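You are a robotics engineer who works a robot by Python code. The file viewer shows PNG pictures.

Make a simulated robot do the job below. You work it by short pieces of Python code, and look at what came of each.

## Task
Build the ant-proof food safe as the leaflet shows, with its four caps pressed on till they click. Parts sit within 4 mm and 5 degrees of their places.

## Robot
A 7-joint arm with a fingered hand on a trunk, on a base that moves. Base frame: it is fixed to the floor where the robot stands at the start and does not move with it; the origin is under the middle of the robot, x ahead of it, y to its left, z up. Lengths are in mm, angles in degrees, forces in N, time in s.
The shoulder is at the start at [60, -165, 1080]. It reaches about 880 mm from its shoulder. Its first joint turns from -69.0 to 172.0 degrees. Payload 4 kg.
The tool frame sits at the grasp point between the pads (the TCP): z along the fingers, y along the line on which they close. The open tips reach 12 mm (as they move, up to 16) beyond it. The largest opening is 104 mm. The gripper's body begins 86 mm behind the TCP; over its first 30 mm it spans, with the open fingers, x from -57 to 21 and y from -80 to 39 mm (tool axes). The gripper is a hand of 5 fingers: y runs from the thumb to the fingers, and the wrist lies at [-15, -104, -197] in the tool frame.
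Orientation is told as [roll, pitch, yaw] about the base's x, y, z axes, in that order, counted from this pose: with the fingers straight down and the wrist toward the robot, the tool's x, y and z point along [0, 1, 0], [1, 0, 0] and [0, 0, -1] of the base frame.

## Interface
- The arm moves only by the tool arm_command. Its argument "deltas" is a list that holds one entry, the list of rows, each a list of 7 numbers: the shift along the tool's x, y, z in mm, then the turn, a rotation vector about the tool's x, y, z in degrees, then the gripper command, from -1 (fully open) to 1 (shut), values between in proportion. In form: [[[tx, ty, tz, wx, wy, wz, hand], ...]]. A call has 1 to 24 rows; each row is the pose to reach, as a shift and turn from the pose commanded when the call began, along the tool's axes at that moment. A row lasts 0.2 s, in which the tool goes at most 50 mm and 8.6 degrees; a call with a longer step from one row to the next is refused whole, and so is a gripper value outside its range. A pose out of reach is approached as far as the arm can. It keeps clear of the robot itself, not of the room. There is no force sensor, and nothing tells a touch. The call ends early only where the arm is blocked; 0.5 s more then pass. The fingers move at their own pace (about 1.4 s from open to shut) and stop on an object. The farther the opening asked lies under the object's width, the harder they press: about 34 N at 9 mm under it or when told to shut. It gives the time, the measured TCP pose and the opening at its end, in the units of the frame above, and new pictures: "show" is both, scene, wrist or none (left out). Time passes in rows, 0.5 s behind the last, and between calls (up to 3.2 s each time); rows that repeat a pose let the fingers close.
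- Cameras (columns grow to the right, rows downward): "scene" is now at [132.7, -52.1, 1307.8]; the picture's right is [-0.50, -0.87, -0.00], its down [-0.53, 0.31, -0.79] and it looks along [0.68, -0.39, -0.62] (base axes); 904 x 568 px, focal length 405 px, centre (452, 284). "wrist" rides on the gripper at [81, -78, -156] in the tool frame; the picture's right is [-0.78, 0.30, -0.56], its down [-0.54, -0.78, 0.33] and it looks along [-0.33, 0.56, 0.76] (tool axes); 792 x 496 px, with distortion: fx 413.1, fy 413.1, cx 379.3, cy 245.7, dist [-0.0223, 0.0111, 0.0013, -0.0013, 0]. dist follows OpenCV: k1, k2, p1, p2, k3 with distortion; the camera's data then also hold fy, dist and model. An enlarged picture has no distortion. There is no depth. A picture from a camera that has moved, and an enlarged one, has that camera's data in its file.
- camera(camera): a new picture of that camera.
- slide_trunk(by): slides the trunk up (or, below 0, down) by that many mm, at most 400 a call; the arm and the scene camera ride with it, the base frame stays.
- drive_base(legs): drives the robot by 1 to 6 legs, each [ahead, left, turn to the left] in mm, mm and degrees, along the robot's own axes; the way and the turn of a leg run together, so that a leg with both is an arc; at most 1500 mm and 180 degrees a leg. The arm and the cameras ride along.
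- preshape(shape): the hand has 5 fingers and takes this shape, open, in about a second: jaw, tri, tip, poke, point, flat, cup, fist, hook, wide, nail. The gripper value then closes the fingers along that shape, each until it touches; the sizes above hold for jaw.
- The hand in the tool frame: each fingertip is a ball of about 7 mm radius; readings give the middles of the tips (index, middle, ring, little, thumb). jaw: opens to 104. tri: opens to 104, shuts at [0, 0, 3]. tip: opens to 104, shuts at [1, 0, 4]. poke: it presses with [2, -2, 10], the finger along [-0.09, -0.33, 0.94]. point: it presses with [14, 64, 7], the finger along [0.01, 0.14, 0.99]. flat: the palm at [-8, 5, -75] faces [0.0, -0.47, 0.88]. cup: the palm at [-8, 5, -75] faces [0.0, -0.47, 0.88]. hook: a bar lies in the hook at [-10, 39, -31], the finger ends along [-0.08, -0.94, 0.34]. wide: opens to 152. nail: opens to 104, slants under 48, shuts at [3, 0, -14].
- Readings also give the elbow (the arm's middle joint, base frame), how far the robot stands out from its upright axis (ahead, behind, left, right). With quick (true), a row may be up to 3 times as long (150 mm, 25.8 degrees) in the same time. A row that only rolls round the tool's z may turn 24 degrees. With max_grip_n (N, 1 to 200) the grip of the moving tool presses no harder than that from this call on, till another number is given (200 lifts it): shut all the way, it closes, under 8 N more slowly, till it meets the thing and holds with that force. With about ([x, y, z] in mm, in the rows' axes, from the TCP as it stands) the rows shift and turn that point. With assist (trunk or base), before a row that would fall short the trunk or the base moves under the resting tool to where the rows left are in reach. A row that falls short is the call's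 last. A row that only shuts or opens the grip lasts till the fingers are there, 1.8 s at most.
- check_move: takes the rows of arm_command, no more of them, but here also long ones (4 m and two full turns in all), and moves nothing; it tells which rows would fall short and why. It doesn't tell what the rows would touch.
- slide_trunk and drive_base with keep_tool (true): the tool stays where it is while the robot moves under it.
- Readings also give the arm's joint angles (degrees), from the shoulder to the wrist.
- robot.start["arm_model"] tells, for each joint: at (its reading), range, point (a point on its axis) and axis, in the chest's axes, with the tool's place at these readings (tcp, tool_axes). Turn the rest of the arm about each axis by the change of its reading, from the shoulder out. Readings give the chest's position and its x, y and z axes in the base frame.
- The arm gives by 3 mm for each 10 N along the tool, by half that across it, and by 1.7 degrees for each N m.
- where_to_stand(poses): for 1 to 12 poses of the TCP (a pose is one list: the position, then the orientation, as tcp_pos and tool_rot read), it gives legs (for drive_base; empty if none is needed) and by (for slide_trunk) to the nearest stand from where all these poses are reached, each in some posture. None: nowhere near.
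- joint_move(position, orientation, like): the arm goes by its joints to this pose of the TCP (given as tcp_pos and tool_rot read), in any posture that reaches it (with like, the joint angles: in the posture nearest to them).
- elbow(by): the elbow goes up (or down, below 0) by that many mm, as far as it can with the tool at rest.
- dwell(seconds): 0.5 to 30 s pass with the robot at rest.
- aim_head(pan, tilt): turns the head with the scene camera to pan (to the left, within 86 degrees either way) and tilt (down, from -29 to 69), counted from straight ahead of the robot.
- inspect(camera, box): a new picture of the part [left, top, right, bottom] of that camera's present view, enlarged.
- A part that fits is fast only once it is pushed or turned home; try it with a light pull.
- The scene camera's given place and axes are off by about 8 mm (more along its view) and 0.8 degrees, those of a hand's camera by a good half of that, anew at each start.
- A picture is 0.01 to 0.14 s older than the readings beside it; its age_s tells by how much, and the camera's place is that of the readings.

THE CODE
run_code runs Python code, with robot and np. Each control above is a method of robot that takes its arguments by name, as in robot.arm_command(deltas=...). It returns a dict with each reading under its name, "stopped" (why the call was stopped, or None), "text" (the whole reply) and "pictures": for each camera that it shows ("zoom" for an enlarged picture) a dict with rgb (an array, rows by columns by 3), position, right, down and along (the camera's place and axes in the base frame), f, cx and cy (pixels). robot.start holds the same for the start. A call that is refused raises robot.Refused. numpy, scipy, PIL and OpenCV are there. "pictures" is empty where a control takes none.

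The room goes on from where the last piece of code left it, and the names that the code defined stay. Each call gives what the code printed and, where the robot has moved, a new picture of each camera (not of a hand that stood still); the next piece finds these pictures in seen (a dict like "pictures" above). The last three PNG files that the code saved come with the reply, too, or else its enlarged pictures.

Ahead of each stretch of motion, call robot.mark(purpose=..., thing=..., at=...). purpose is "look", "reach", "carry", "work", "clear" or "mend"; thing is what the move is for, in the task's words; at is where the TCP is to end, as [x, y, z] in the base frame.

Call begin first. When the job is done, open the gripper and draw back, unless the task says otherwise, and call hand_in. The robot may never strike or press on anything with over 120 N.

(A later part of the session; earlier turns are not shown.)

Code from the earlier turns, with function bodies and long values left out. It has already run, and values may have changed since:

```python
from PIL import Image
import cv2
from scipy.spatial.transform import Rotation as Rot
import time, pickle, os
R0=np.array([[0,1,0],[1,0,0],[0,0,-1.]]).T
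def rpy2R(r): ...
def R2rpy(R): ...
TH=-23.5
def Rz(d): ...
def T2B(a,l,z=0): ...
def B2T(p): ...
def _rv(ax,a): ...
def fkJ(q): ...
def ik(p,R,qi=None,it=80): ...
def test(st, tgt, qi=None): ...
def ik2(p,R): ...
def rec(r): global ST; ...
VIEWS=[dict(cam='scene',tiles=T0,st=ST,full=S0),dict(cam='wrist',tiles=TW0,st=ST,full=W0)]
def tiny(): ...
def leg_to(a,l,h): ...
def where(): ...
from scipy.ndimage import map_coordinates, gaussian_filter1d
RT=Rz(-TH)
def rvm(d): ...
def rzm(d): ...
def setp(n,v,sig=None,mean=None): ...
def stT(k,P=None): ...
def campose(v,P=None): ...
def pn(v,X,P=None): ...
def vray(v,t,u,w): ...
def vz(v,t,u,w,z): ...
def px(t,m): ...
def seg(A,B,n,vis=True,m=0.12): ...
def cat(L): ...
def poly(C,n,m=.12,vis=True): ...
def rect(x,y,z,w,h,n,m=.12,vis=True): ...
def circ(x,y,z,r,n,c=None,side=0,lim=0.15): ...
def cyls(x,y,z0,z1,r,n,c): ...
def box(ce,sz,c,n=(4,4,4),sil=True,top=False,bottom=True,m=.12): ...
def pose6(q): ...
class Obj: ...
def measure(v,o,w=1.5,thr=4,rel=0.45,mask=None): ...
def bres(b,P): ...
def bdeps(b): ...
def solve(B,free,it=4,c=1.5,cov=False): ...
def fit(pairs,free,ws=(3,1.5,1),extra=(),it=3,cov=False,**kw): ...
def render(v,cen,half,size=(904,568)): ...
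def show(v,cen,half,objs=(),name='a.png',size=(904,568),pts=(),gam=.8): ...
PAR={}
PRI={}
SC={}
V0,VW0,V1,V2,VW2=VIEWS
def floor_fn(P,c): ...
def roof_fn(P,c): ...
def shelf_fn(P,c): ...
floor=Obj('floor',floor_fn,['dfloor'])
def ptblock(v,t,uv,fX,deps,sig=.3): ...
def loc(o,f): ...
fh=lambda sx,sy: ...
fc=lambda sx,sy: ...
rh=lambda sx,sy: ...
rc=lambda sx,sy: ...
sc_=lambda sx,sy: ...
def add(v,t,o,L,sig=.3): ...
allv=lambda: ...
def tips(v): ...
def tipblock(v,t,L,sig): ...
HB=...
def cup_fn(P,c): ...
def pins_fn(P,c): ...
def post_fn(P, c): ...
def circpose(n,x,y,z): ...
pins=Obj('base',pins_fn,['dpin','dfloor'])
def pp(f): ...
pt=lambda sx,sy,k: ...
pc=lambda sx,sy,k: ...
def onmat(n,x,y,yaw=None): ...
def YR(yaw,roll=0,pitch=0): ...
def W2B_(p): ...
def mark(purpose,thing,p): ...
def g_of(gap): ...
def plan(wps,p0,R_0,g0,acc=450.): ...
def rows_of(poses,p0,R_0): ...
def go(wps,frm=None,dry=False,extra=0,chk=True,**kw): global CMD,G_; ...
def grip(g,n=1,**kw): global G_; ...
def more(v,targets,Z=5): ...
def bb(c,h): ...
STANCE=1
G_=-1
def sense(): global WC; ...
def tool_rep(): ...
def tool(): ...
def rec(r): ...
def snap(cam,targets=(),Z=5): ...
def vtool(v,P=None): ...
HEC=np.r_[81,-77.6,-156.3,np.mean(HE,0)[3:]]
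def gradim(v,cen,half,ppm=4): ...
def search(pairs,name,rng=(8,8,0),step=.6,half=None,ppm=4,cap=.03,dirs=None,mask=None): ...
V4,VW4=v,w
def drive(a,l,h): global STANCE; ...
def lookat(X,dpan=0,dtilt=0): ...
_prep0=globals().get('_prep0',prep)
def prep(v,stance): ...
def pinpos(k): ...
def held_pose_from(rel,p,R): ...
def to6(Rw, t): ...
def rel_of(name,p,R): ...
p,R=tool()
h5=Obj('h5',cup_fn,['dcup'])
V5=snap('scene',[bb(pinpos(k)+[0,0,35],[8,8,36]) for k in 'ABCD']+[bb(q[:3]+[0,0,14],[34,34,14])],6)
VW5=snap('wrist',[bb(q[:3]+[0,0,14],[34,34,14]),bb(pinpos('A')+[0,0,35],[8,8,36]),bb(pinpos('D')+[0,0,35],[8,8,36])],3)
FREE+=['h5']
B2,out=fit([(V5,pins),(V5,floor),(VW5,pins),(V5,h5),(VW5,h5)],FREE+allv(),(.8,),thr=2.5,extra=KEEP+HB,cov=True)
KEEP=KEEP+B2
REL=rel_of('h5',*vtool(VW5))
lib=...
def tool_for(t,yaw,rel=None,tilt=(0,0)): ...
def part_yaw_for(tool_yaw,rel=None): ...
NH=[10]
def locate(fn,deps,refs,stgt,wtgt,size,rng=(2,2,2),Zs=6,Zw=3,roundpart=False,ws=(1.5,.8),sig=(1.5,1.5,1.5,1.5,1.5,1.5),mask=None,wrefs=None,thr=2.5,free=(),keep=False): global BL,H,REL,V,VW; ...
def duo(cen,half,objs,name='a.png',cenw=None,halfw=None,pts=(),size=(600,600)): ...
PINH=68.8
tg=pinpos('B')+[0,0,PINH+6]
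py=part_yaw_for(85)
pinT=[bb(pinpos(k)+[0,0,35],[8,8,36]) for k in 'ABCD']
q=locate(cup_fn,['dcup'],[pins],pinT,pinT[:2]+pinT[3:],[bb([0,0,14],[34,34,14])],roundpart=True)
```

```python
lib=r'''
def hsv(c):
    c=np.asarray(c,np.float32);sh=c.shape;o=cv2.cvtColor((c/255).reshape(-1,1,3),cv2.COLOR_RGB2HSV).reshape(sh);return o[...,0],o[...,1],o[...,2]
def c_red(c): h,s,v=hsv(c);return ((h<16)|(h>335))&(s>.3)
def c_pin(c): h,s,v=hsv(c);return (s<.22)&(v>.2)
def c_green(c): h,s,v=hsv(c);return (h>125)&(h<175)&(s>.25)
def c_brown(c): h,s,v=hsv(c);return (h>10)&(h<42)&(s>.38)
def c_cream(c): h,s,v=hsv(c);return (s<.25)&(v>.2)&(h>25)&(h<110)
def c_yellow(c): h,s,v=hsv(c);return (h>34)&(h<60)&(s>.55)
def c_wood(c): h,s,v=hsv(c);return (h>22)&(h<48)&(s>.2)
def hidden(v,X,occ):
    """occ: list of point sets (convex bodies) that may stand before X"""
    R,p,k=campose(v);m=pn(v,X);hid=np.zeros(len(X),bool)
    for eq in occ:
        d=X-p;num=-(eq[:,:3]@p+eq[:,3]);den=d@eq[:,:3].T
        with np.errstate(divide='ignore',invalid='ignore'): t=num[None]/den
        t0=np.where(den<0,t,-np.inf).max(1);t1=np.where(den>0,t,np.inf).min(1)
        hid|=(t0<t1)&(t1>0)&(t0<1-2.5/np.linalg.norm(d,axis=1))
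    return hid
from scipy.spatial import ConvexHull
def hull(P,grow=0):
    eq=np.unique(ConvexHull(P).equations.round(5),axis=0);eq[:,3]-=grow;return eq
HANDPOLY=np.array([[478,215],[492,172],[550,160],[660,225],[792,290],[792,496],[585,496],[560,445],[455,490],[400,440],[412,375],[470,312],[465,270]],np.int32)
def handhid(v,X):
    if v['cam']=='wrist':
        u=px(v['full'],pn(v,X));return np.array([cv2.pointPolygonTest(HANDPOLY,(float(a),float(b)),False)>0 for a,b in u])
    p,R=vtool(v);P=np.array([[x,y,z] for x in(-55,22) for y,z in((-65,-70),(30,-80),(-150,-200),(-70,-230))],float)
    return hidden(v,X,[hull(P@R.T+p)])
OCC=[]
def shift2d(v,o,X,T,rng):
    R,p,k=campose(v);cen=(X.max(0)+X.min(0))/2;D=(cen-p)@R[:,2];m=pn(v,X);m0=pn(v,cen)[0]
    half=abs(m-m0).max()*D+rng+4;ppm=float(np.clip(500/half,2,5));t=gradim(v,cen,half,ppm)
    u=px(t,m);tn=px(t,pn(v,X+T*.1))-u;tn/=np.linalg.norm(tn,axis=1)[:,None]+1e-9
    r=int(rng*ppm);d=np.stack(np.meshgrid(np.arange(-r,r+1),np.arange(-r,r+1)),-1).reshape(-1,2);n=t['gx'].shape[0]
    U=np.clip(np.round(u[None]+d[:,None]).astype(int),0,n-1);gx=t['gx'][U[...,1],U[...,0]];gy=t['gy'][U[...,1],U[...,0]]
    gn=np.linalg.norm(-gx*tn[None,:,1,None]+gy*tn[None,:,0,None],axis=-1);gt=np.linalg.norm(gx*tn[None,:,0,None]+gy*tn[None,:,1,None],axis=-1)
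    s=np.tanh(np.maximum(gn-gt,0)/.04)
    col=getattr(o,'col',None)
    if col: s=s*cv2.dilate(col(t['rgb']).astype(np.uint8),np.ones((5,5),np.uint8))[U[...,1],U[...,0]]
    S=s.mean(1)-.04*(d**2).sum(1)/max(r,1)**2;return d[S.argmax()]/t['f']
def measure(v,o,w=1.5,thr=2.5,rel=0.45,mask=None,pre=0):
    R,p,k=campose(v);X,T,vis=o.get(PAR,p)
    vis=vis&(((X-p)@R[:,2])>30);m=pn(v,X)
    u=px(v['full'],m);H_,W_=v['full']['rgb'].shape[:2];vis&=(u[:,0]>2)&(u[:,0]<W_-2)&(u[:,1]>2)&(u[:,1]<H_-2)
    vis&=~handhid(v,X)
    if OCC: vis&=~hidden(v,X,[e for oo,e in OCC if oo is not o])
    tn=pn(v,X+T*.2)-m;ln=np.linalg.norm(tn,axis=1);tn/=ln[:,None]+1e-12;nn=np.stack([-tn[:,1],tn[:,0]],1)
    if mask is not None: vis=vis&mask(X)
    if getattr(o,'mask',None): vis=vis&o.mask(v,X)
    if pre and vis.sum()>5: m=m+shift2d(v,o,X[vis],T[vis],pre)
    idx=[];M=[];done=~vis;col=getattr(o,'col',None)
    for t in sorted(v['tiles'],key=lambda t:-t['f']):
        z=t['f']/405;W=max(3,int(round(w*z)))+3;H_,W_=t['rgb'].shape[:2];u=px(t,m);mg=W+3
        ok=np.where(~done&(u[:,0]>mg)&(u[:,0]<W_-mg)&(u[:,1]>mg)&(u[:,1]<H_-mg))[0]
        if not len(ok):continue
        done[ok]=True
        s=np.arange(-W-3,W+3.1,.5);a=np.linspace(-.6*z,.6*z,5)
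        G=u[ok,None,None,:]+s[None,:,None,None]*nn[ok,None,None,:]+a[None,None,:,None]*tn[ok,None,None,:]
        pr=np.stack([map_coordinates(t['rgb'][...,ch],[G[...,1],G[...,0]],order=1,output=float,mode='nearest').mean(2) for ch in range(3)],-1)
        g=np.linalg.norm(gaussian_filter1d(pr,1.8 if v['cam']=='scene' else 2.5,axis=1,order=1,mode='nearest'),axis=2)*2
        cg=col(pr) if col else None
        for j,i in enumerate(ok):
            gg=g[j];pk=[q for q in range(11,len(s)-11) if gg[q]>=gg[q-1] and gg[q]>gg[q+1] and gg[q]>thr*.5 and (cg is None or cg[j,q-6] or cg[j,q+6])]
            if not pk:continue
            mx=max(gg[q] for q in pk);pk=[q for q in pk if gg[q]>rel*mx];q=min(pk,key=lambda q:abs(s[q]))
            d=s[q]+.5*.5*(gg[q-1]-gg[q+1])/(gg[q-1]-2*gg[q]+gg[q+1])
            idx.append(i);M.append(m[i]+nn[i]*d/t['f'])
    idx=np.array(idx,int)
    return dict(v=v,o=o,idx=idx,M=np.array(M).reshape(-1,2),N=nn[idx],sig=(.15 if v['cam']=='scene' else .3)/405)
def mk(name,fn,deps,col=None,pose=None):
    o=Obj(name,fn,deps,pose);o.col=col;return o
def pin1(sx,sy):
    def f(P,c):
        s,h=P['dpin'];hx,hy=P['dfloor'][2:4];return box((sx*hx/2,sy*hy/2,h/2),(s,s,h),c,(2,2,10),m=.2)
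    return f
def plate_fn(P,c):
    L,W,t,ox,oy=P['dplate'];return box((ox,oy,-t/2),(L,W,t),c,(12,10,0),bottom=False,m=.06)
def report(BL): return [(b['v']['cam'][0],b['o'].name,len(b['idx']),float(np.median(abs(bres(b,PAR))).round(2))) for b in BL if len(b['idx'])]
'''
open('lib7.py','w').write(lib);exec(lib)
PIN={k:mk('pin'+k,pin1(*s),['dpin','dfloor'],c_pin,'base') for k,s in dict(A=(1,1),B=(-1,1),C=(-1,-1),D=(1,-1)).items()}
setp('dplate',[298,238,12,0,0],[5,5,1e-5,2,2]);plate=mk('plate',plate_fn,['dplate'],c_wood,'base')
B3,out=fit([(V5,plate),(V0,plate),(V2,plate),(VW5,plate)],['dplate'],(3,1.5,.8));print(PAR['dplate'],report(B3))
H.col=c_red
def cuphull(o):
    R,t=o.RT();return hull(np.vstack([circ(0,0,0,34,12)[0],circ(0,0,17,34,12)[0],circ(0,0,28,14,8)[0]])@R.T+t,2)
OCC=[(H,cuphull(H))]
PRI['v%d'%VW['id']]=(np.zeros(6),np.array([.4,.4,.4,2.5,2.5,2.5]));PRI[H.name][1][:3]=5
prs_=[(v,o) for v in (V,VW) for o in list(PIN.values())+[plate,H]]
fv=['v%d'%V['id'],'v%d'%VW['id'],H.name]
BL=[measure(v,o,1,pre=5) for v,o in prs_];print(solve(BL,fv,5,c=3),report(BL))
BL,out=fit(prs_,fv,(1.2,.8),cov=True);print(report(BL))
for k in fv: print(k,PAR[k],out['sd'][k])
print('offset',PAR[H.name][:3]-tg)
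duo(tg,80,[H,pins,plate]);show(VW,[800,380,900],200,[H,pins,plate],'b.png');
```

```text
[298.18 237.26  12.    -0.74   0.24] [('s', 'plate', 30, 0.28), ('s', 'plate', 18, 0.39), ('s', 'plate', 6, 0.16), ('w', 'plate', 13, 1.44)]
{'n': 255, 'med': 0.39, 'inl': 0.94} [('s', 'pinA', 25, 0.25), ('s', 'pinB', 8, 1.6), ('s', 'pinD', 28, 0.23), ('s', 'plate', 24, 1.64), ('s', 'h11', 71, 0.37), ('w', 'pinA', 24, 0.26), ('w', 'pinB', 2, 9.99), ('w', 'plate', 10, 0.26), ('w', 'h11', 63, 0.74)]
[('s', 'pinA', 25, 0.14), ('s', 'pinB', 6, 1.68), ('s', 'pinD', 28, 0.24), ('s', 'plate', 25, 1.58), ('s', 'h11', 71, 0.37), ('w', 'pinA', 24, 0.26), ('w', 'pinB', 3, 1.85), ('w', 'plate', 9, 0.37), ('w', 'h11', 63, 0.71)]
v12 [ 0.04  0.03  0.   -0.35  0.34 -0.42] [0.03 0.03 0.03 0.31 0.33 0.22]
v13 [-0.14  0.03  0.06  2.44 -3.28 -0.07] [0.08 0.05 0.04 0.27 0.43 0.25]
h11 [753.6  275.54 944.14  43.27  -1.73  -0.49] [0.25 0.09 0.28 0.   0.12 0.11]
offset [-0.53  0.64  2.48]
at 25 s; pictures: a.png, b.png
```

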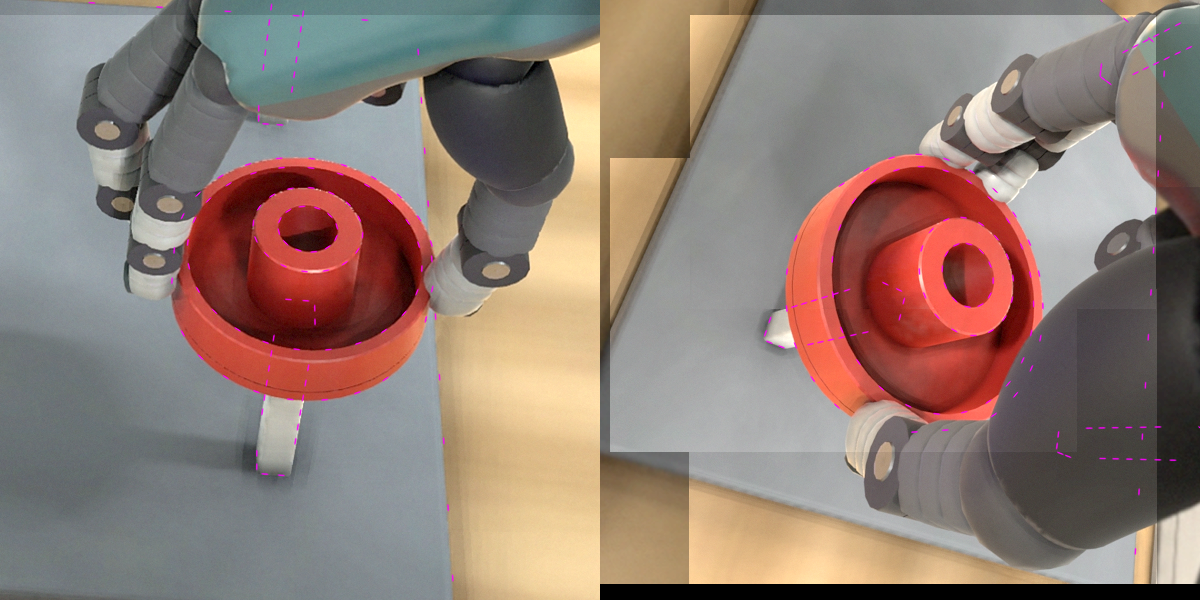

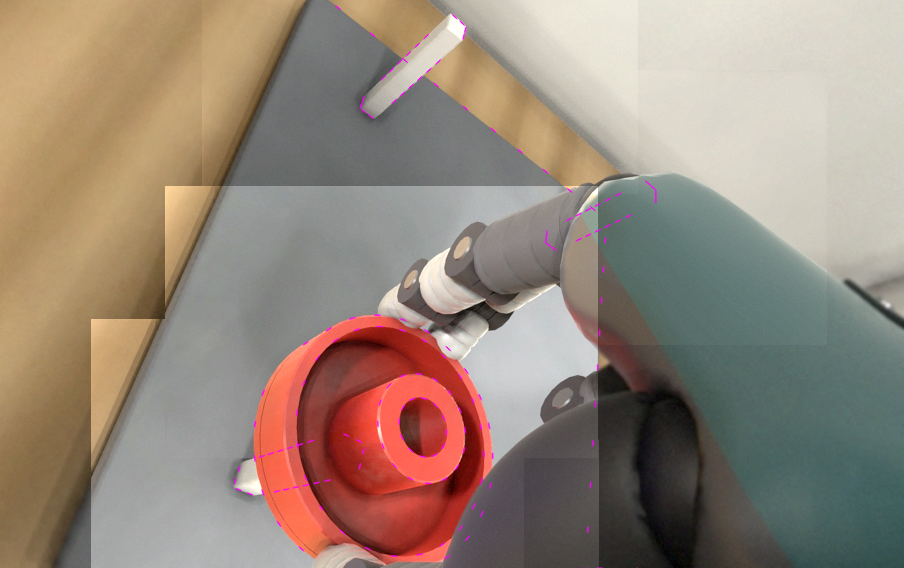

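```python
for b in BL:
    if b['o'].name in('pinB','plate') and len(b['idx']):
        X=b['o'].get(PAR,campose(b['v'])[1])[0][b['idx']];print(b['v']['cam'],b['o'].name);print(np.c_[X,b['N'],bres(b,PAR)].round(1)[::(1 if b['o'].name=='pinB' else 2)])
duo(pinpos('B')+[0,0,12],22,[pins],'a.png');
a=show(V5,pinpos('B')+[0,0,12],22,[pins],'b.png',(600,600))
```

```text
scene pinB
[[756.8 279.8 866.9  -1.   -0.    5.7]
 [749.7 270.1 880.6   1.    0.2  -1.6]
 [749.7 270.1 885.2   1.    0.2  -1.7]
 [749.7 270.1 889.8   1.    0.2  -1.7]
 [749.7 270.1 894.4   1.    0.2  -1.7]
 [758.7 279.9 880.6   1.    0.2   0.2]]
scene plate
[[872.2 528.  866.9  -1.   -0.3  -2.4]
 [825.9 526.2 866.9  -1.   -0.3  -2.6]
 [779.5 524.4 866.9  -1.   -0.3  -2.4]
 [733.1 522.6 866.9  -1.   -0.3  -2.5]
 [883.7 230.  866.9  -1.    0.1  -2.1]
 [791.  226.5 866.9  -1.    0.1  -1.6]
 [744.6 224.7 866.9  -1.    0.1  -1.5]
 [940.9 321.8 866.9   0.1  -1.    0. ]
 [939.  369.4 866.9   0.1  -1.    0.1]
 [937.2 417.1 866.9   0.1  -1.    1.2]
 [935.3 464.8 866.9   0.1  -1.    1.3]
 [933.5 512.5 866.9   0.1  -1.    0.7]
 [895.4 528.9 866.9  -1.   -0.3  -2.6]]
wrist pinB
[[749.6 272.  866.9   0.9   0.3  -2.4]
 [749.4 277.6 866.9   0.9   0.3  -1.8]
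 [751.6 270.2 866.9   0.4  -0.9  -0.1]]
wrist plate
[[943.6 250.2 866.9   1.    0.1  -0. ]
 [849.  527.1 866.9   0.6  -0.8   0.5]
 [802.7 525.3 866.9   0.6  -0.8   0.4]
 [733.1 522.6 866.9   0.6  -0.8   0.2]
 [895.4 528.9 866.9   0.6  -0.8  -4. ]]
at 25 s; pictures: a.png, b.png
```

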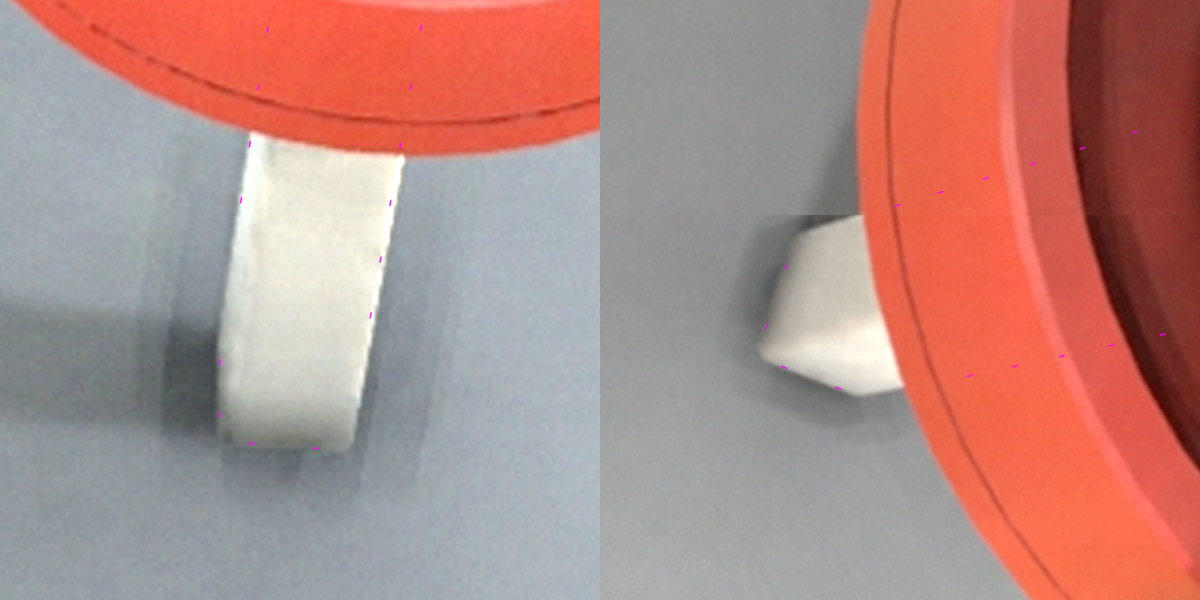

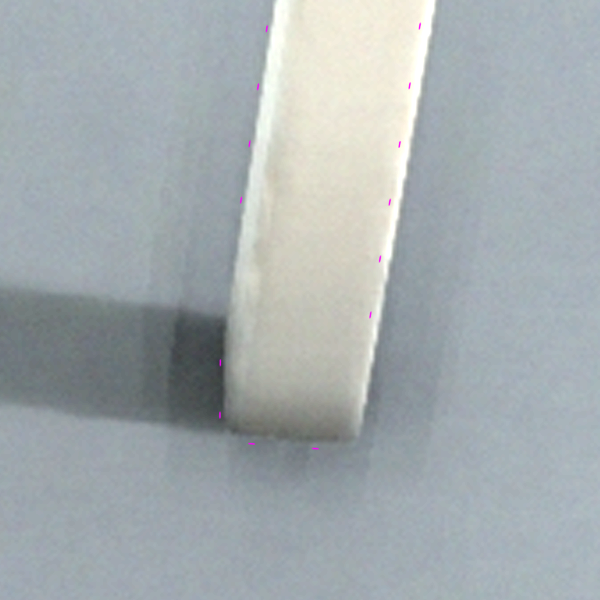

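```python
lib=r'''
def rbox(ce,sz,r,c,n=(4,4,4),bottom=True,m=.12,flat=False):
    """outline of a box with rounded edges; flat: the foot is not rounded"""
    ce=np.array(ce,float);h=np.array(sz,float)/2;L=[]
    for k in range(3):
        i,j=(k+1)%3,(k+2)%3
        for si in(-1,1):
            for sj in(-1,1):
                if not n[k]: continue
                A=ce.copy();A[i]+=si*(h[i]-r);A[j]+=sj*(h[j]-r);low=k<2 and A[2]<ce[2]
                d=np.array([c[i]-A[i],c[j]-A[j]]);d/=np.linalg.norm(d);nn=np.array([-d[1],d[0]])
                if nn[0]*si+nn[1]*sj<0: nn=-nn
                v=(nn[0]*si>=0) and (nn[1]*sj>=0)
                if low and flat: A[i]+=si*r;A[j]+=sj*r
                else: A[i]+=r*nn[0];A[j]+=r*nn[1]
                B=A.copy();A[k]-=h[k];B[k]+=h[k]
                if low and not bottom: v=False
                L.append(seg(A,B,n[k],v,m))
    return cat(L)
def pins_fn(P,c):
    s,h,r=P['dpin'];hx,hy=P['dfloor'][2:4]
    return cat([rbox((sx*hx/2,sy*hy/2,h/2),(s,s,h),r,c,(2,2,6),m=.25,flat=True) for sx in(-1,1) for sy in(-1,1)])
def pin1(sx,sy):
    def f(P,c):
        s,h,r=P['dpin'];hx,hy=P['dfloor'][2:4];return rbox((sx*hx/2,sy*hy/2,h/2),(s,s,h),r,c,(2,2,10),m=.2,flat=True)
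    return f
def plate_fn(P,c):
    L,W,t,ox,oy,r=P['dplate'];return rbox((ox,oy,-t/2),(L,W,t),r,c,(12,10,0),bottom=False,m=.06)
'''
open('lib8.py','w').write(lib);exec(lib)
setp('dpin',[10,69,1],[1,3,1]);setp('dplate',[300,240,12,0,0,2.5],[5,5,1e-5,1e-5,1e-5,2]);pins.fn=pins_fn;plate.fn=plate_fn
for k,s in dict(A=(1,1),B=(-1,1),C=(-1,-1),D=(1,-1)).items(): PIN[k].fn=pin1(*s)
for v in VIEWS:
    if v['cam']=='wrist': PRI['v%d'%v['id']]=(np.zeros(6),np.array([.25,.25,.25,1.5,1.5,1.5]))
FREE+=['dplate',H.name]
OCC=[];t0=time.time()
solve(KEEP+HB,FREE+allv(),2)
KEEP=[b for b in KEEP if b['o'] is not pins]
Bp=[measure(v,o,1.2) for v in (V0,V1,V2,V5,VW5) for o in list(PIN.values())+[plate]]
OCC=[(H,cuphull(H))];BL=[measure(v,o,1.2) for v,o in prs_]
out=solve(KEEP+HB+Bp+BL,FREE+allv(),3,cov=True);print(report(Bp),report(BL),time.time()-t0)
for k in ['scene','wrist','base','dpin','dplate','dfloor','dcup',H.name]+allv(): print(k,PAR[k],out['sd'][k])
print('offset',PAR[H.name][:3]-pinpos('B'));tiny()
```

```text
[('s', 'pinA', 28, 0.14), ('s', 'pinB', 28, 0.14), ('s', 'pinC', 28, 0.31), ('s', 'pinD', 28, 0.13), ('s', 'plate', 18, 0.11), ('s', 'pinB', 28, 0.12), ('s', 'pinC', 28, 0.27), ('s', 'plate', 6, 0.21), ('s', 'pinB', 28, 0.13), ('s', 'pinC', 28, 0.11), ('s', 'plate', 6, 0.64), ('s', 'pinA', 27, 0.15), ('s', 'pinB', 24, 0.18), ('s', 'pinC', 28, 0.23), ('s', 'pinD', 28, 0.13), ('s', 'plate', 30, 0.24), ('w', 'pinA', 27, 0.18), ('w', 'pinB', 2, 2.51), ('w', 'pinD', 28, 0.1), ('w', 'plate', 13, 0.13)] [('s', 'pinA', 26, 0.22), ('s', 'pinB', 5, 0.26), ('s', 'pinD', 28, 0.07), ('s', 'plate', 25, 0.17), ('s', 'h11', 48, 2.88), ('w', 'pinA', 24, 0.37), ('w', 'pinB', 1, 1.67), ('w', 'plate', 1, 1.9), ('w', 'h11', 63, 0.66)] 16.274606227874756
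scene [  0.38   0.53   0.07  -7.28   5.16 -14.26  -0.05] [0.03 0.07 0.07 0.77 0.47 0.71 0.05]
wrist [ 0.18 -0.02 -0.   -2.47 -2.05 11.27 -0.14] [0.12 0.11 0.12 0.76 0.73 0.81 0.08]
base [820.41 377.49 867.14  92.15   0.     0.  ] [1.35 0.9  0.36 0.1  0.   0.  ]
dpin [ 9.97 68.81  1.19] [0.07 0.09 0.15]
dplate [299.2  238.66  12.     0.     0.     2.53] [0.36 0.52 0.   0.   0.   0.34]
dfloor [249.64 189.66 199.76 139.8   11.65] [0.24 0.18 0.2  0.14 0.04]
dcup [33.67 30.31 17.04 13.93  7.54 27.93] [0.04 0.03 0.04 0.02 0.02 0.05]
h11 [752.47 272.79 942.77  43.27  -0.9   -0.07] [1.22 0.81 0.54 0.   0.17 0.15]
v0 [ 0.01  0.02  0.01 -0.04  0.19 -0.28] [0.03 0.04 0.03 0.24 0.22 0.22]
v1 [-0.05  0.06 -0.12  0.65  0.24  0.4 ] [0.12 0.12 0.11 0.84 0.82 0.74]
v2 [ 0.02 -0.01 -0.   -0.03 -0.16  0.19] [0.03 0.04 0.04 0.25 0.27 0.23]
v3 [-0.02  0.01 -0.01 -0.15  0.22  0.01] [0.03 0.03 0.03 0.21 0.2  0.17]
v4 [-0.02  0.05 -0.08 -0.57  0.86  0.5 ] [0.11 0.1  0.1  0.69 0.7  0.68]
v5 [-0.    0.   -0.02 -0.21  0.09  0.16] [0.03 0.03 0.03 0.21 0.23 0.18]
v6 [-0.05  0.16 -0.11 -0.43  0.46  0.09] [0.11 0.11 0.1  0.67 0.75 0.69]
v7 [0. 0. 0. 0. 0. 0.] [0.06 0.06 0.06 0.3  0.3  0.3 ]
v8 [-0.05 -0.04  0.05  0.32 -0.5  -0.32] [0.03 0.03 0.03 0.25 0.26 0.21]
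v9 [ 0.23 -0.06  0.17 -0.43  0.18  0.46] [0.11 0.1  0.1  0.67 0.69 0.67]
v10 [ 0.06  0.02 -0.02  0.12  0.24  0.25] [0.03 0.04 0.04 0.33 0.31 0.26]
v11 [-0.03 -0.04 -0.1  -0.96 -1.87  0.09] [0.11 0.11 0.11 0.7  0.82 0.7 ]
v12 [ 0.03  0.02 -0.02  0.01  0.07  0.15] [0.04 0.05 0.05 0.34 0.35 0.28]
v13 [-0.04 -0.17  0.24  1.12 -0.39 -0.53] [0.15 0.13 0.13 0.73 0.93 0.75]
s0 [0.45 0.16 0.03] [0.48 0.56 0.05]
s1 [0. 0. 0.] [0. 0. 0.]
s2 [ 0.05  0.31 -0.  ] [1.09 0.76 0.06]
offset [-1.75 -2.13 75.63]
at 25 s; pictures: t.png
```

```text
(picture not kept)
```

```python
lib=r'''
def truetool(v=None):
    R,p,k=campose(v or VW);Rt=R@rvm(HET[3:]).T;return p-Rt@HET[:3],Rt
def refit(refs,wrefs=None,pre=4,hullfn=None,static=(),free=(),ws=(1.2,.8),prew=None,cams='sw',quiet=False):
    global OCC,BL,REL,RELT
    wrefs=refs if wrefs is None else wrefs
    pr=[(V,o) for o in refs]+[(VW,o) for o in wrefs]+([(v,H) for v in (V,VW) if v['cam'][0] in cams] if H else [])
    fv=['v%d'%V['id'],'v%d'%VW['id']]+([H.name] if H else [])+list(free)
    def occ():
        global OCC
        OCC=list(static)+([(H,e) for e in hullfn(H)] if (H and hullfn) else [])
    occ()
    if pre:
        BL=[measure(v,o,1,pre=(2 if (v is V and o is not H) else pre)) for v,o in pr];solve(BL,fv,5,c=3);occ()
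    BL,out=fit(pr,fv,ws,cov=True)
    if not quiet: print(' '.join('%s:%s:%d:%.1f'%x for x in report(BL)))
    print('views',PAR[fv[0]],PAR[fv[1]])
    if H:
        old=RELT;REL=rel_of(H.name,*tool());RELT=rel_of(H.name,*truetool())
        print('part',PAR[H.name],'sd',out['sd'][H.name],'in hand',RELT[1],'moved',RELT[1]-old[1],np.degrees(Rot.from_matrix(RELT[0]@old[0].T).as_rotvec()));return PAR[H.name]
def shoot(fn,deps,col,size,stgt,wtgt,roundpart=False,Zs=6,Zw=3,sig=(4,4,4,3,3,3)):
    global V,VW,H
    own=[];H=None
    if fn:
        p,R=tool();q=held_pose_from(REL,p,R);NH[0]+=1;n='h%d'%NH[0];s=np.array(sig,float)
        if roundpart:s[3]=1e-5
        setp(n,q,s);H=mk(n,fn,deps,col);Rw,t=H.RT();own=[x@Rw.T+t for x in size]
    V=snap('scene',list(stgt)+own,Zs);VW=snap('wrist',list(wtgt)+own,Zw)
    PRI['v%d'%VW['id']]=(np.zeros(6),np.array([.3,.3,.3,2,2,2.]))
'''
open('lib9.py','w').write(lib);exec(lib)
# the true camera in the tool frame
HET=np.r_[HEC[:3]+rvm(HEC[3:])@PAR['wrist'][3:6],np.degrees(Rot.from_matrix(rvm(HEC[3:])@rvm(PAR['wrist'][:3])).as_rotvec())]
KEEP=KEEP+Bp;FREE.remove(H.name)
RELT=rel_of('h5',*truetool(VW5))
PRI['v%d'%VW['id']]=(np.zeros(6),np.array([.3,.3,.3,2,2,2.]))
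BASEREF=list(PIN.values())+[plate];ch=lambda o:[cuphull(o)]
q=refit(BASEREF,hullfn=ch);print('offset',q[:3]-pinpos('B'))
duo(pinpos('B')+[0,0,60],60,[pins,H],'a.png');
```

```text
s:pinA:25:0.2 s:pinB:7:0.3 s:pinD:28:0.1 s:plate:24:0.1 w:pinA:24:0.1 w:pinB:3:2.9 w:plate:8:0.3 s:h11:71:0.4 w:h11:62:0.7
views [0.04 0.01 0.   0.18 0.23 0.14] [-0.05  0.08 -0.05  2.22 -2.63  0.78]
part [753.8  275.73 943.69  43.27  -1.7   -0.54] sd [0.25 0.09 0.27 0.   0.12 0.11] in hand [ 1.34  3.4  17.34] moved [-0.04 -0.4  -0.05] [ 0.59 -1.42 -0.11]
offset [-0.42  0.8  76.55]
at 25 s; pictures: a.png
```

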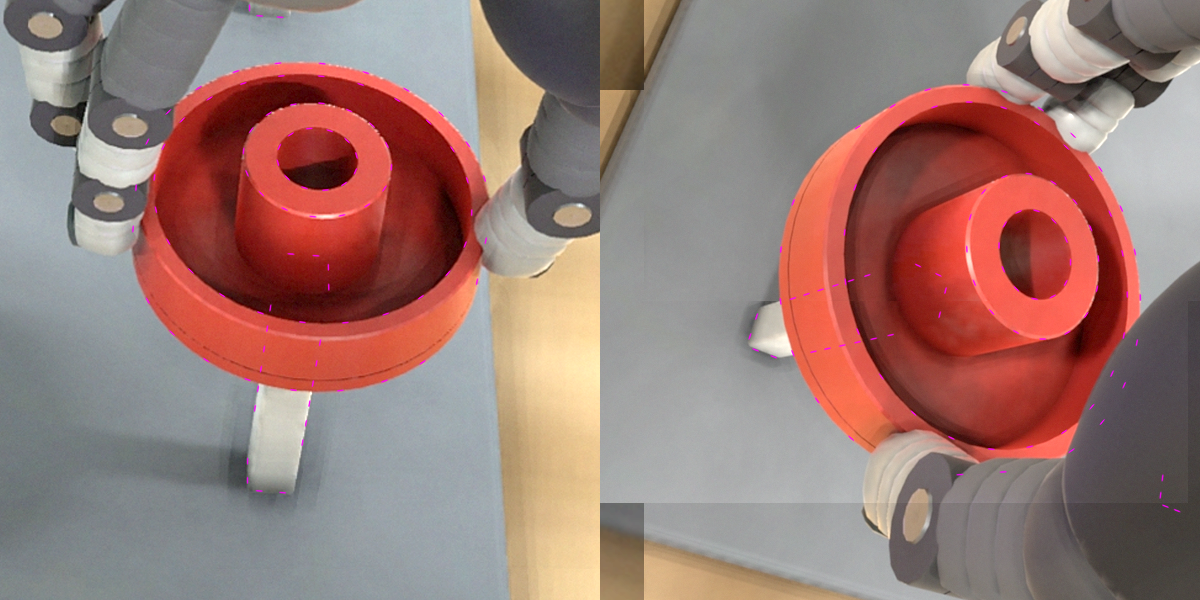

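```python
cupsz=[bb([0,0,14],[34,34,14])]
def cup_look(k):
    shoot(cup_fn,['dcup'],c_red,cupsz,pinT,[pinT['ABCD'.index(j)] for j in 'ABCD'],roundpart=True)
    q=refit(BASEREF,hullfn=ch);print('offset',q[:3]-pinpos(k)-[0,0,PINH]);return q
tg=pinpos('B')+[0,0,PINH+1.5]
go([dict(tool_for(tg,q[3]),v=25)])
q=cup_look('B');tiny()
```

```text
t 26.2 tcp [754.49 268.06 952.84] err [ 0.65 -0.26 -0.24] rot err [0.31 0.02 0.06] gap 64.9 q [72, 64, -74, 111, 99, -58, -29] elb z 1138.5
s:pinA:26:0.2 s:pinB:3:0.2 s:pinD:28:0.1 s:plate:23:0.2 w:pinA:24:0.1 w:plate:8:0.1 s:h12:72:0.4 w:h12:64:0.7
views [ 0.04  0.01 -0.03 -0.01  0.03  0.32] [ 0.02  0.15 -0.03  0.09 -1.86  0.26]
part [752.95 273.48 936.28  43.34   0.35  -0.19] sd [0.28 0.09 0.28 0.   0.12 0.11] in hand [ 1.82  3.22 17.35] moved [ 0.48 -0.18  0.01] [ 0.03  0.11 -0.  ]
offset [-1.27 -1.45  0.34]
at 26 s; pictures: scene, wrist, t.png
```

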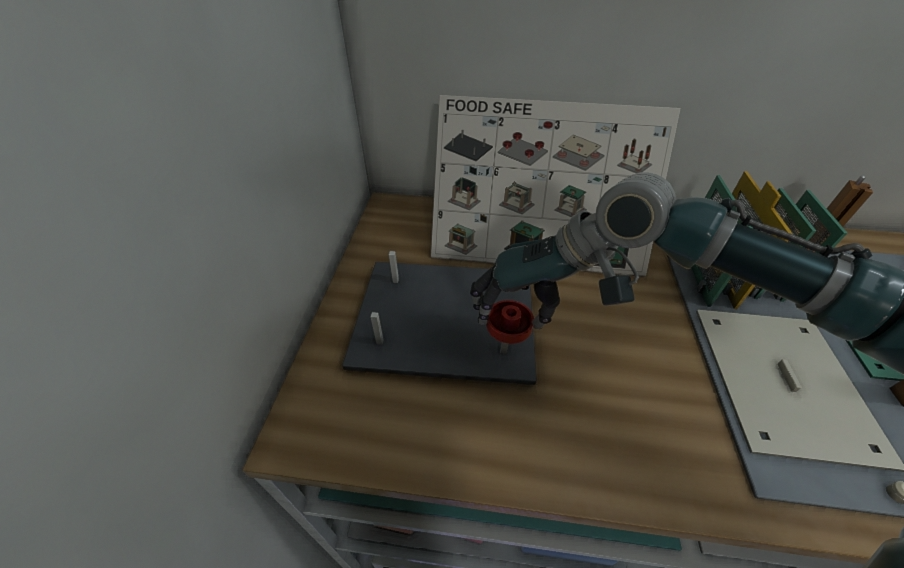

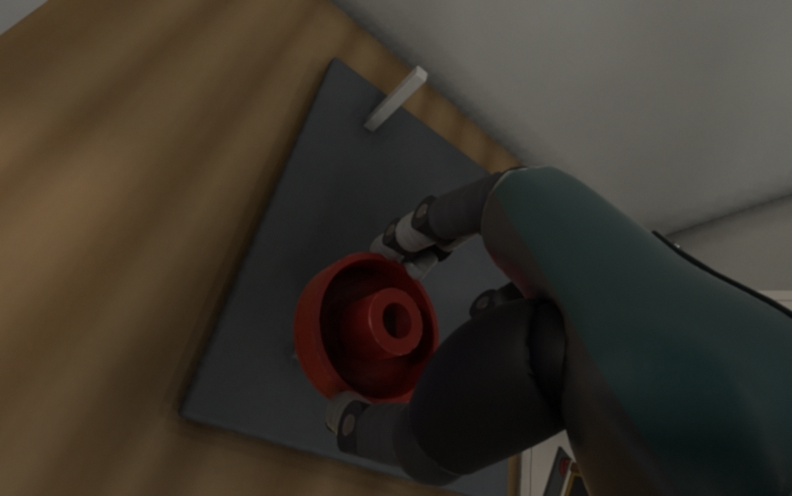

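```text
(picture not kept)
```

```python
lib=r'''
def nudge(d,n=2,rot=(0,0,0),about=None,g=None,hold=0,quiet=False,**kw):
    """plain shift d (table frame) and turn rot (rotation vector, table frame, round the point about) from the commanded pose"""
    global CMD,G_
    p0,R_0=tool();d=np.array(d,float);rows=[];c=p0 if about is None else np.array(about,float)
    for i in range(1,n+1):
        s=i/n;s=s if n<4 else (s*s*(3-2*s)*.6+s*.4);Q=rvm(np.array(rot,float)*s);gg=G_ if g is None else G_+(g-G_)*i/n
        rows.append((c+Q@(p0-c)+d*s,Q@R_0,gg))
    rows+=[rows[-1]]*hold
    r=rec(robot.arm_command(deltas=[rows_of(rows,p0,R_0)],**kw));G_=rows[-1][2]
    CMD=(CMD[0]+rows[-1][0]-p0,Q@CMD[1]);p,R=tool()
    if not quiet: print('t %.1f'%ST['time'],'asked',rows[-1][0]-p0,'read',p-p0,'lag',p-CMD[0],'turn',np.degrees(Rot.from_matrix(R@R_0.T).as_rotvec()),'gap',ST['finger_gap'],r['stopped'] or '')
    return r
'''
open('lib10.py','w').write(lib);exec(lib)
q_=q.copy()
nudge([1.27,1.45,0],2)
q=cup_look('B');print('true move',q-q_);tiny()
```

```text
t 26.9 asked [1.27 1.45 0.  ] read [-0.56  2.37 -1.02] lag [-1.18  0.65 -1.26] turn [0.13 0.12 0.02] gap 64.9 
s:pinA:25:0.2 s:pinB:4:0.1 s:pinD:28:0.1 s:plate:23:0.1 w:pinA:24:0.1 w:pinB:1:3.0 w:plate:8:0.1 s:h13:72:0.4 w:h13:64:0.7
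views [ 0.04  0.02 -0.02  0.12  0.11  0.12] [-0.11  0.2  -0.07  1.01 -1.21 -1.22]
part [753.14 274.43 936.7   43.35   0.37  -0.17] sd [0.26 0.09 0.27 0.   0.12 0.11] in hand [ 1.81  3.23 17.36] moved [-0.01  0.01  0.02] [ 0.03 -0.   -0.06]
offset [-1.08 -0.5   0.76]
true move [0.19 0.94 0.41 0.02 0.03 0.02]
at 27 s; pictures: scene, wrist, t.png
```

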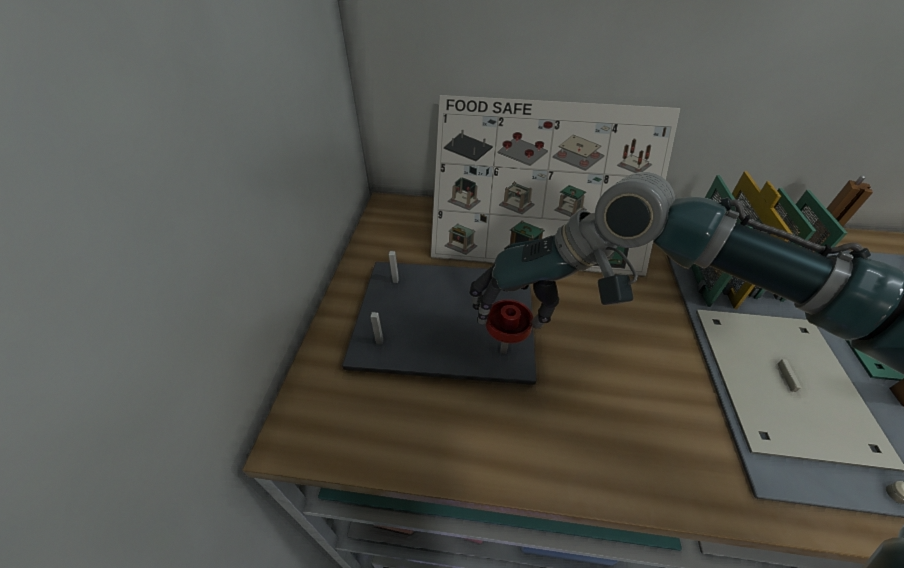

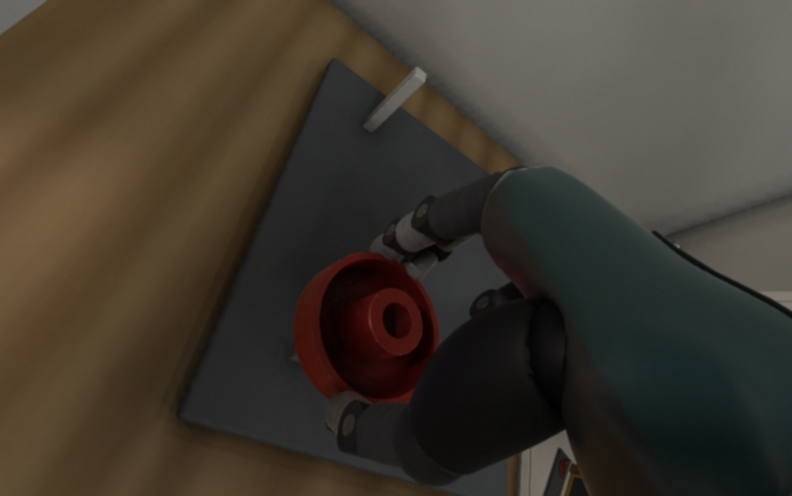

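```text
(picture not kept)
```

```python
q_=q.copy()
nudge([.7,.3,-3],3)
q=cup_look('B');print('true move',q-q_);tiny()
```

```text
t 28.0 asked [ 0.7  0.3 -3. ] read [ 1.12 -0.16 -2.18] lag [-0.76  0.2  -0.44] turn [-0.12  0.01 -0.06] gap 64.9 
s:pinA:26:0.2 s:pinB:4:0.2 s:pinD:28:0.1 s:plate:23:0.2 w:pinA:23:0.1 w:pinB:2:2.1 w:pinD:2:1.8 w:plate:8:0.2 s:h14:72:0.5 w:h14:64:0.6
views [ 0.04  0.01 -0.01  0.13  0.12  0.18] [-0.03  0.23 -0.09  1.32 -1.56 -0.01]
part [754.8  275.52 934.    43.3    0.36  -0.17] sd [0.26 0.09 0.27 0.   0.12 0.11] in hand [ 1.8   3.25 17.37] moved [-0.01  0.02  0.01] [-0.04 -0.01  0.05]
offset [ 0.58  0.59 -1.94]
true move [ 1.66  1.09 -2.7  -0.06 -0.01 -0.  ]
at 28 s; pictures: scene, wrist, t.png
```

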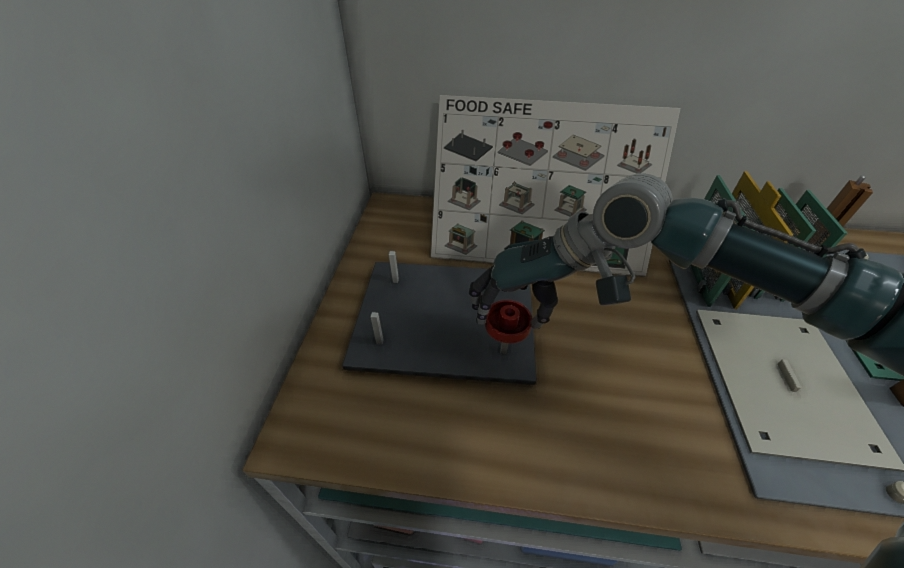

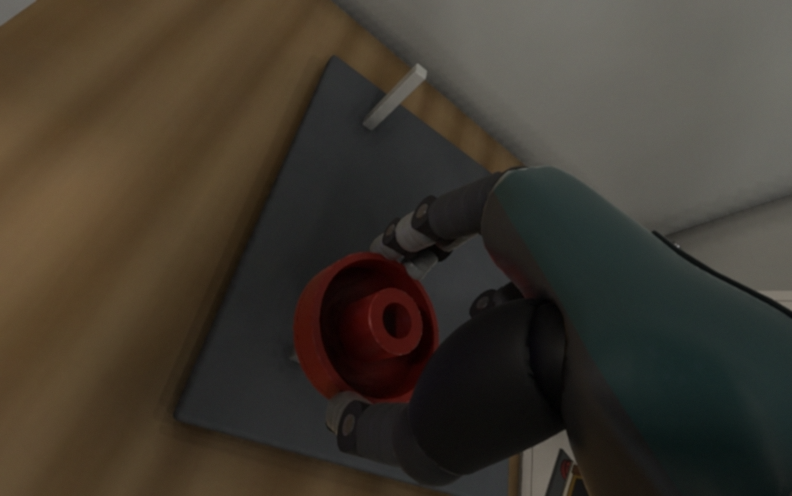

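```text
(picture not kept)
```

```python
q_=q.copy()
nudge([-.5,-.5,pinpos('B')[2]+1.0-q[2]],8)
q=cup_look('B');print('true move',q-q_);duo(pinpos('B')+[0,0,30],70,[pins,H],'a.png');
```

```text
t 29.9 asked [ -0.5   -0.5  -65.86] read [ -0.    -0.21 -66.33] lag [-0.26  0.49 -0.91] turn [-0.06 -0.03 -0.01] gap 64.9 
s:pinA:26:0.2 s:pinB:12:0.3 s:pinC:17:0.2 s:pinD:28:0.1 s:plate:22:0.3 w:pinA:23:0.1 w:pinB:10:0.1 w:pinD:23:0.1 w:plate:9:0.2 s:h15:66:0.5 w:h15:52:0.6
views [ 0.05  0.02 -0.04  0.04 -0.25 -0.08] [ 0.06  0.15 -0.08  0.93 -0.75  0.36]
part [754.92 274.92 867.13  43.29   0.07  -0.11] sd [0.1  0.07 0.15 0.   0.13 0.11] in hand [ 1.57  3.23 17.06] moved [-0.23 -0.03 -0.32] [ 0.21 -0.23  0.06]
offset [  0.71  -0.01 -68.81]
true move [  0.12  -0.6  -66.87  -0.01  -0.28   0.06]
at 30 s; pictures: scene, wrist, a.png
```

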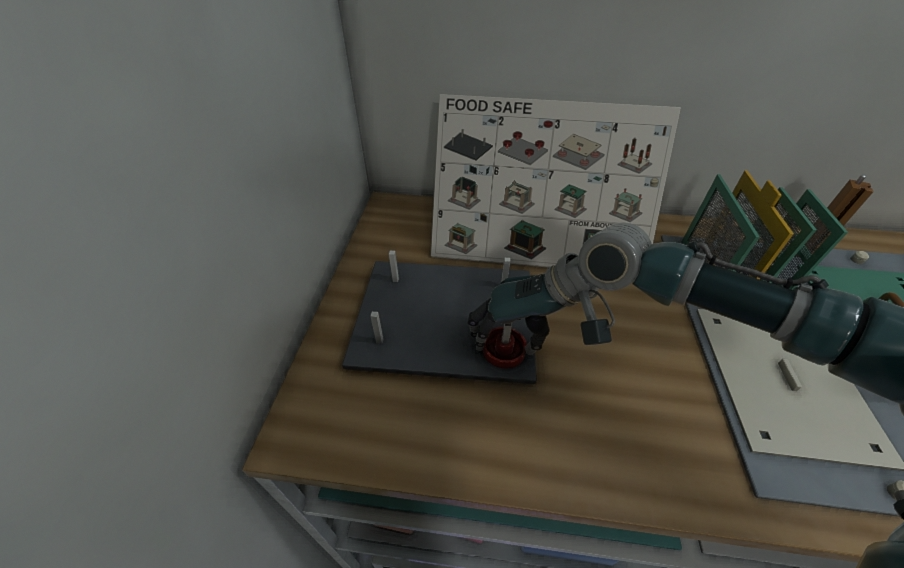

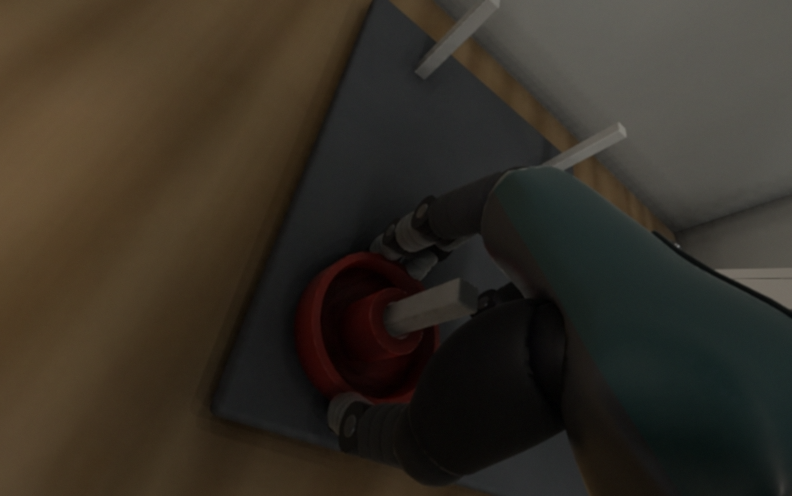

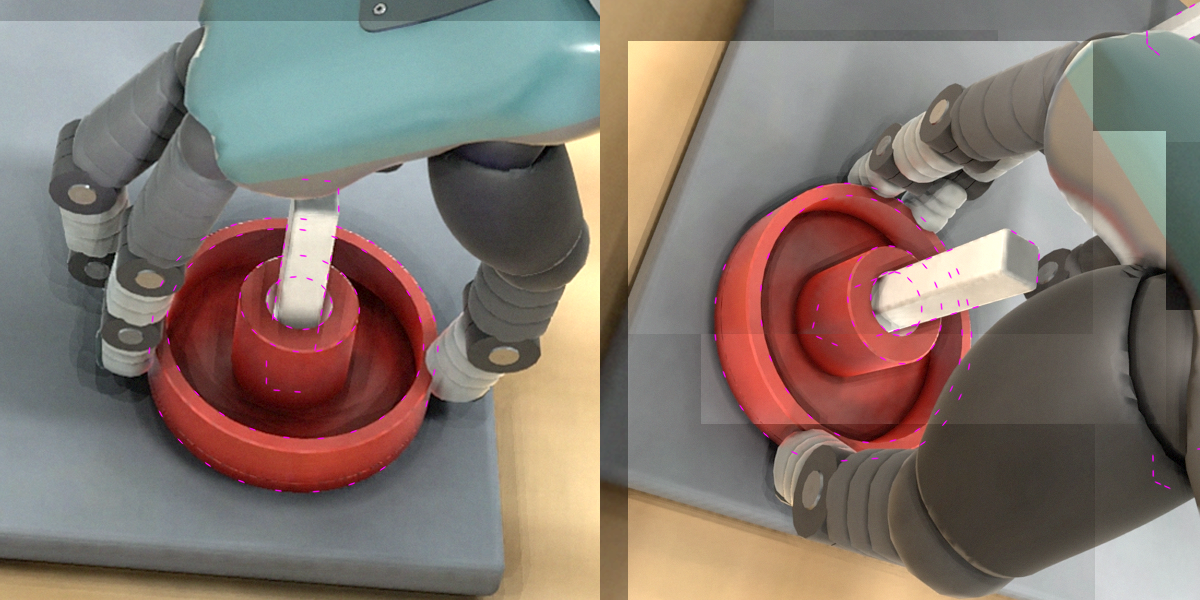

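```python
setp('cupB',PAR[H.name],[1e3,1e3,1e3,1e-5,1,1]);cupB=mk('cupB',cup_fn,['dcup'],c_red)
for b in BL:
    if b['o'] is H: b['o']=cupB
KEEP+=BL;FREE.append('cupB')
STAT=[(cupB,cuphull(cupB))]
p,R=tool();mark('clear','first cup',p+[0,0,110])
grip(g_of(84))
mark('reach','second cup',PAR['cup2'][:3]+[0,0,16])
go([dict(p=p+[0,0,125],b=35),dict(p=[750,-130,1070],R=YR(45))])
drive(250,-110,15)
lookat([850,-480,880])
```

```text
gap 86.9 tips [[8.7, 56.4, 3.9], [-9.1, 49.0, 4.1], [-25.9, -6.4, -56.0], [-36.4, -8.9, -62.1], [-0.6, -49.4, 3.0]] tcp [755.29 270.45 883.18] None
t 34.9 tcp [ 750.69 -132.39 1071.18] err [ 0.69 -2.39  1.18] rot err [-0.24  0.07  0.14] gap 84.9 q [77, 105, -65, 90, 118, -75, -44] elb z 1202.5
robot T [ 254.7 -118.3] 14.7 chest [ 255.08 -122.44 1178.3 ] tcp T [ 752.74 -532.18 1072.  ] rot [-0.3  0.1 21.6] yawT 45.1 gap 84.9 q [ 77. 105. -65.  90. 118. -75. -44.] elbow [ 375. -601. 1204.] t 38.3 None
at 40 s; pictures: scene, wrist
```

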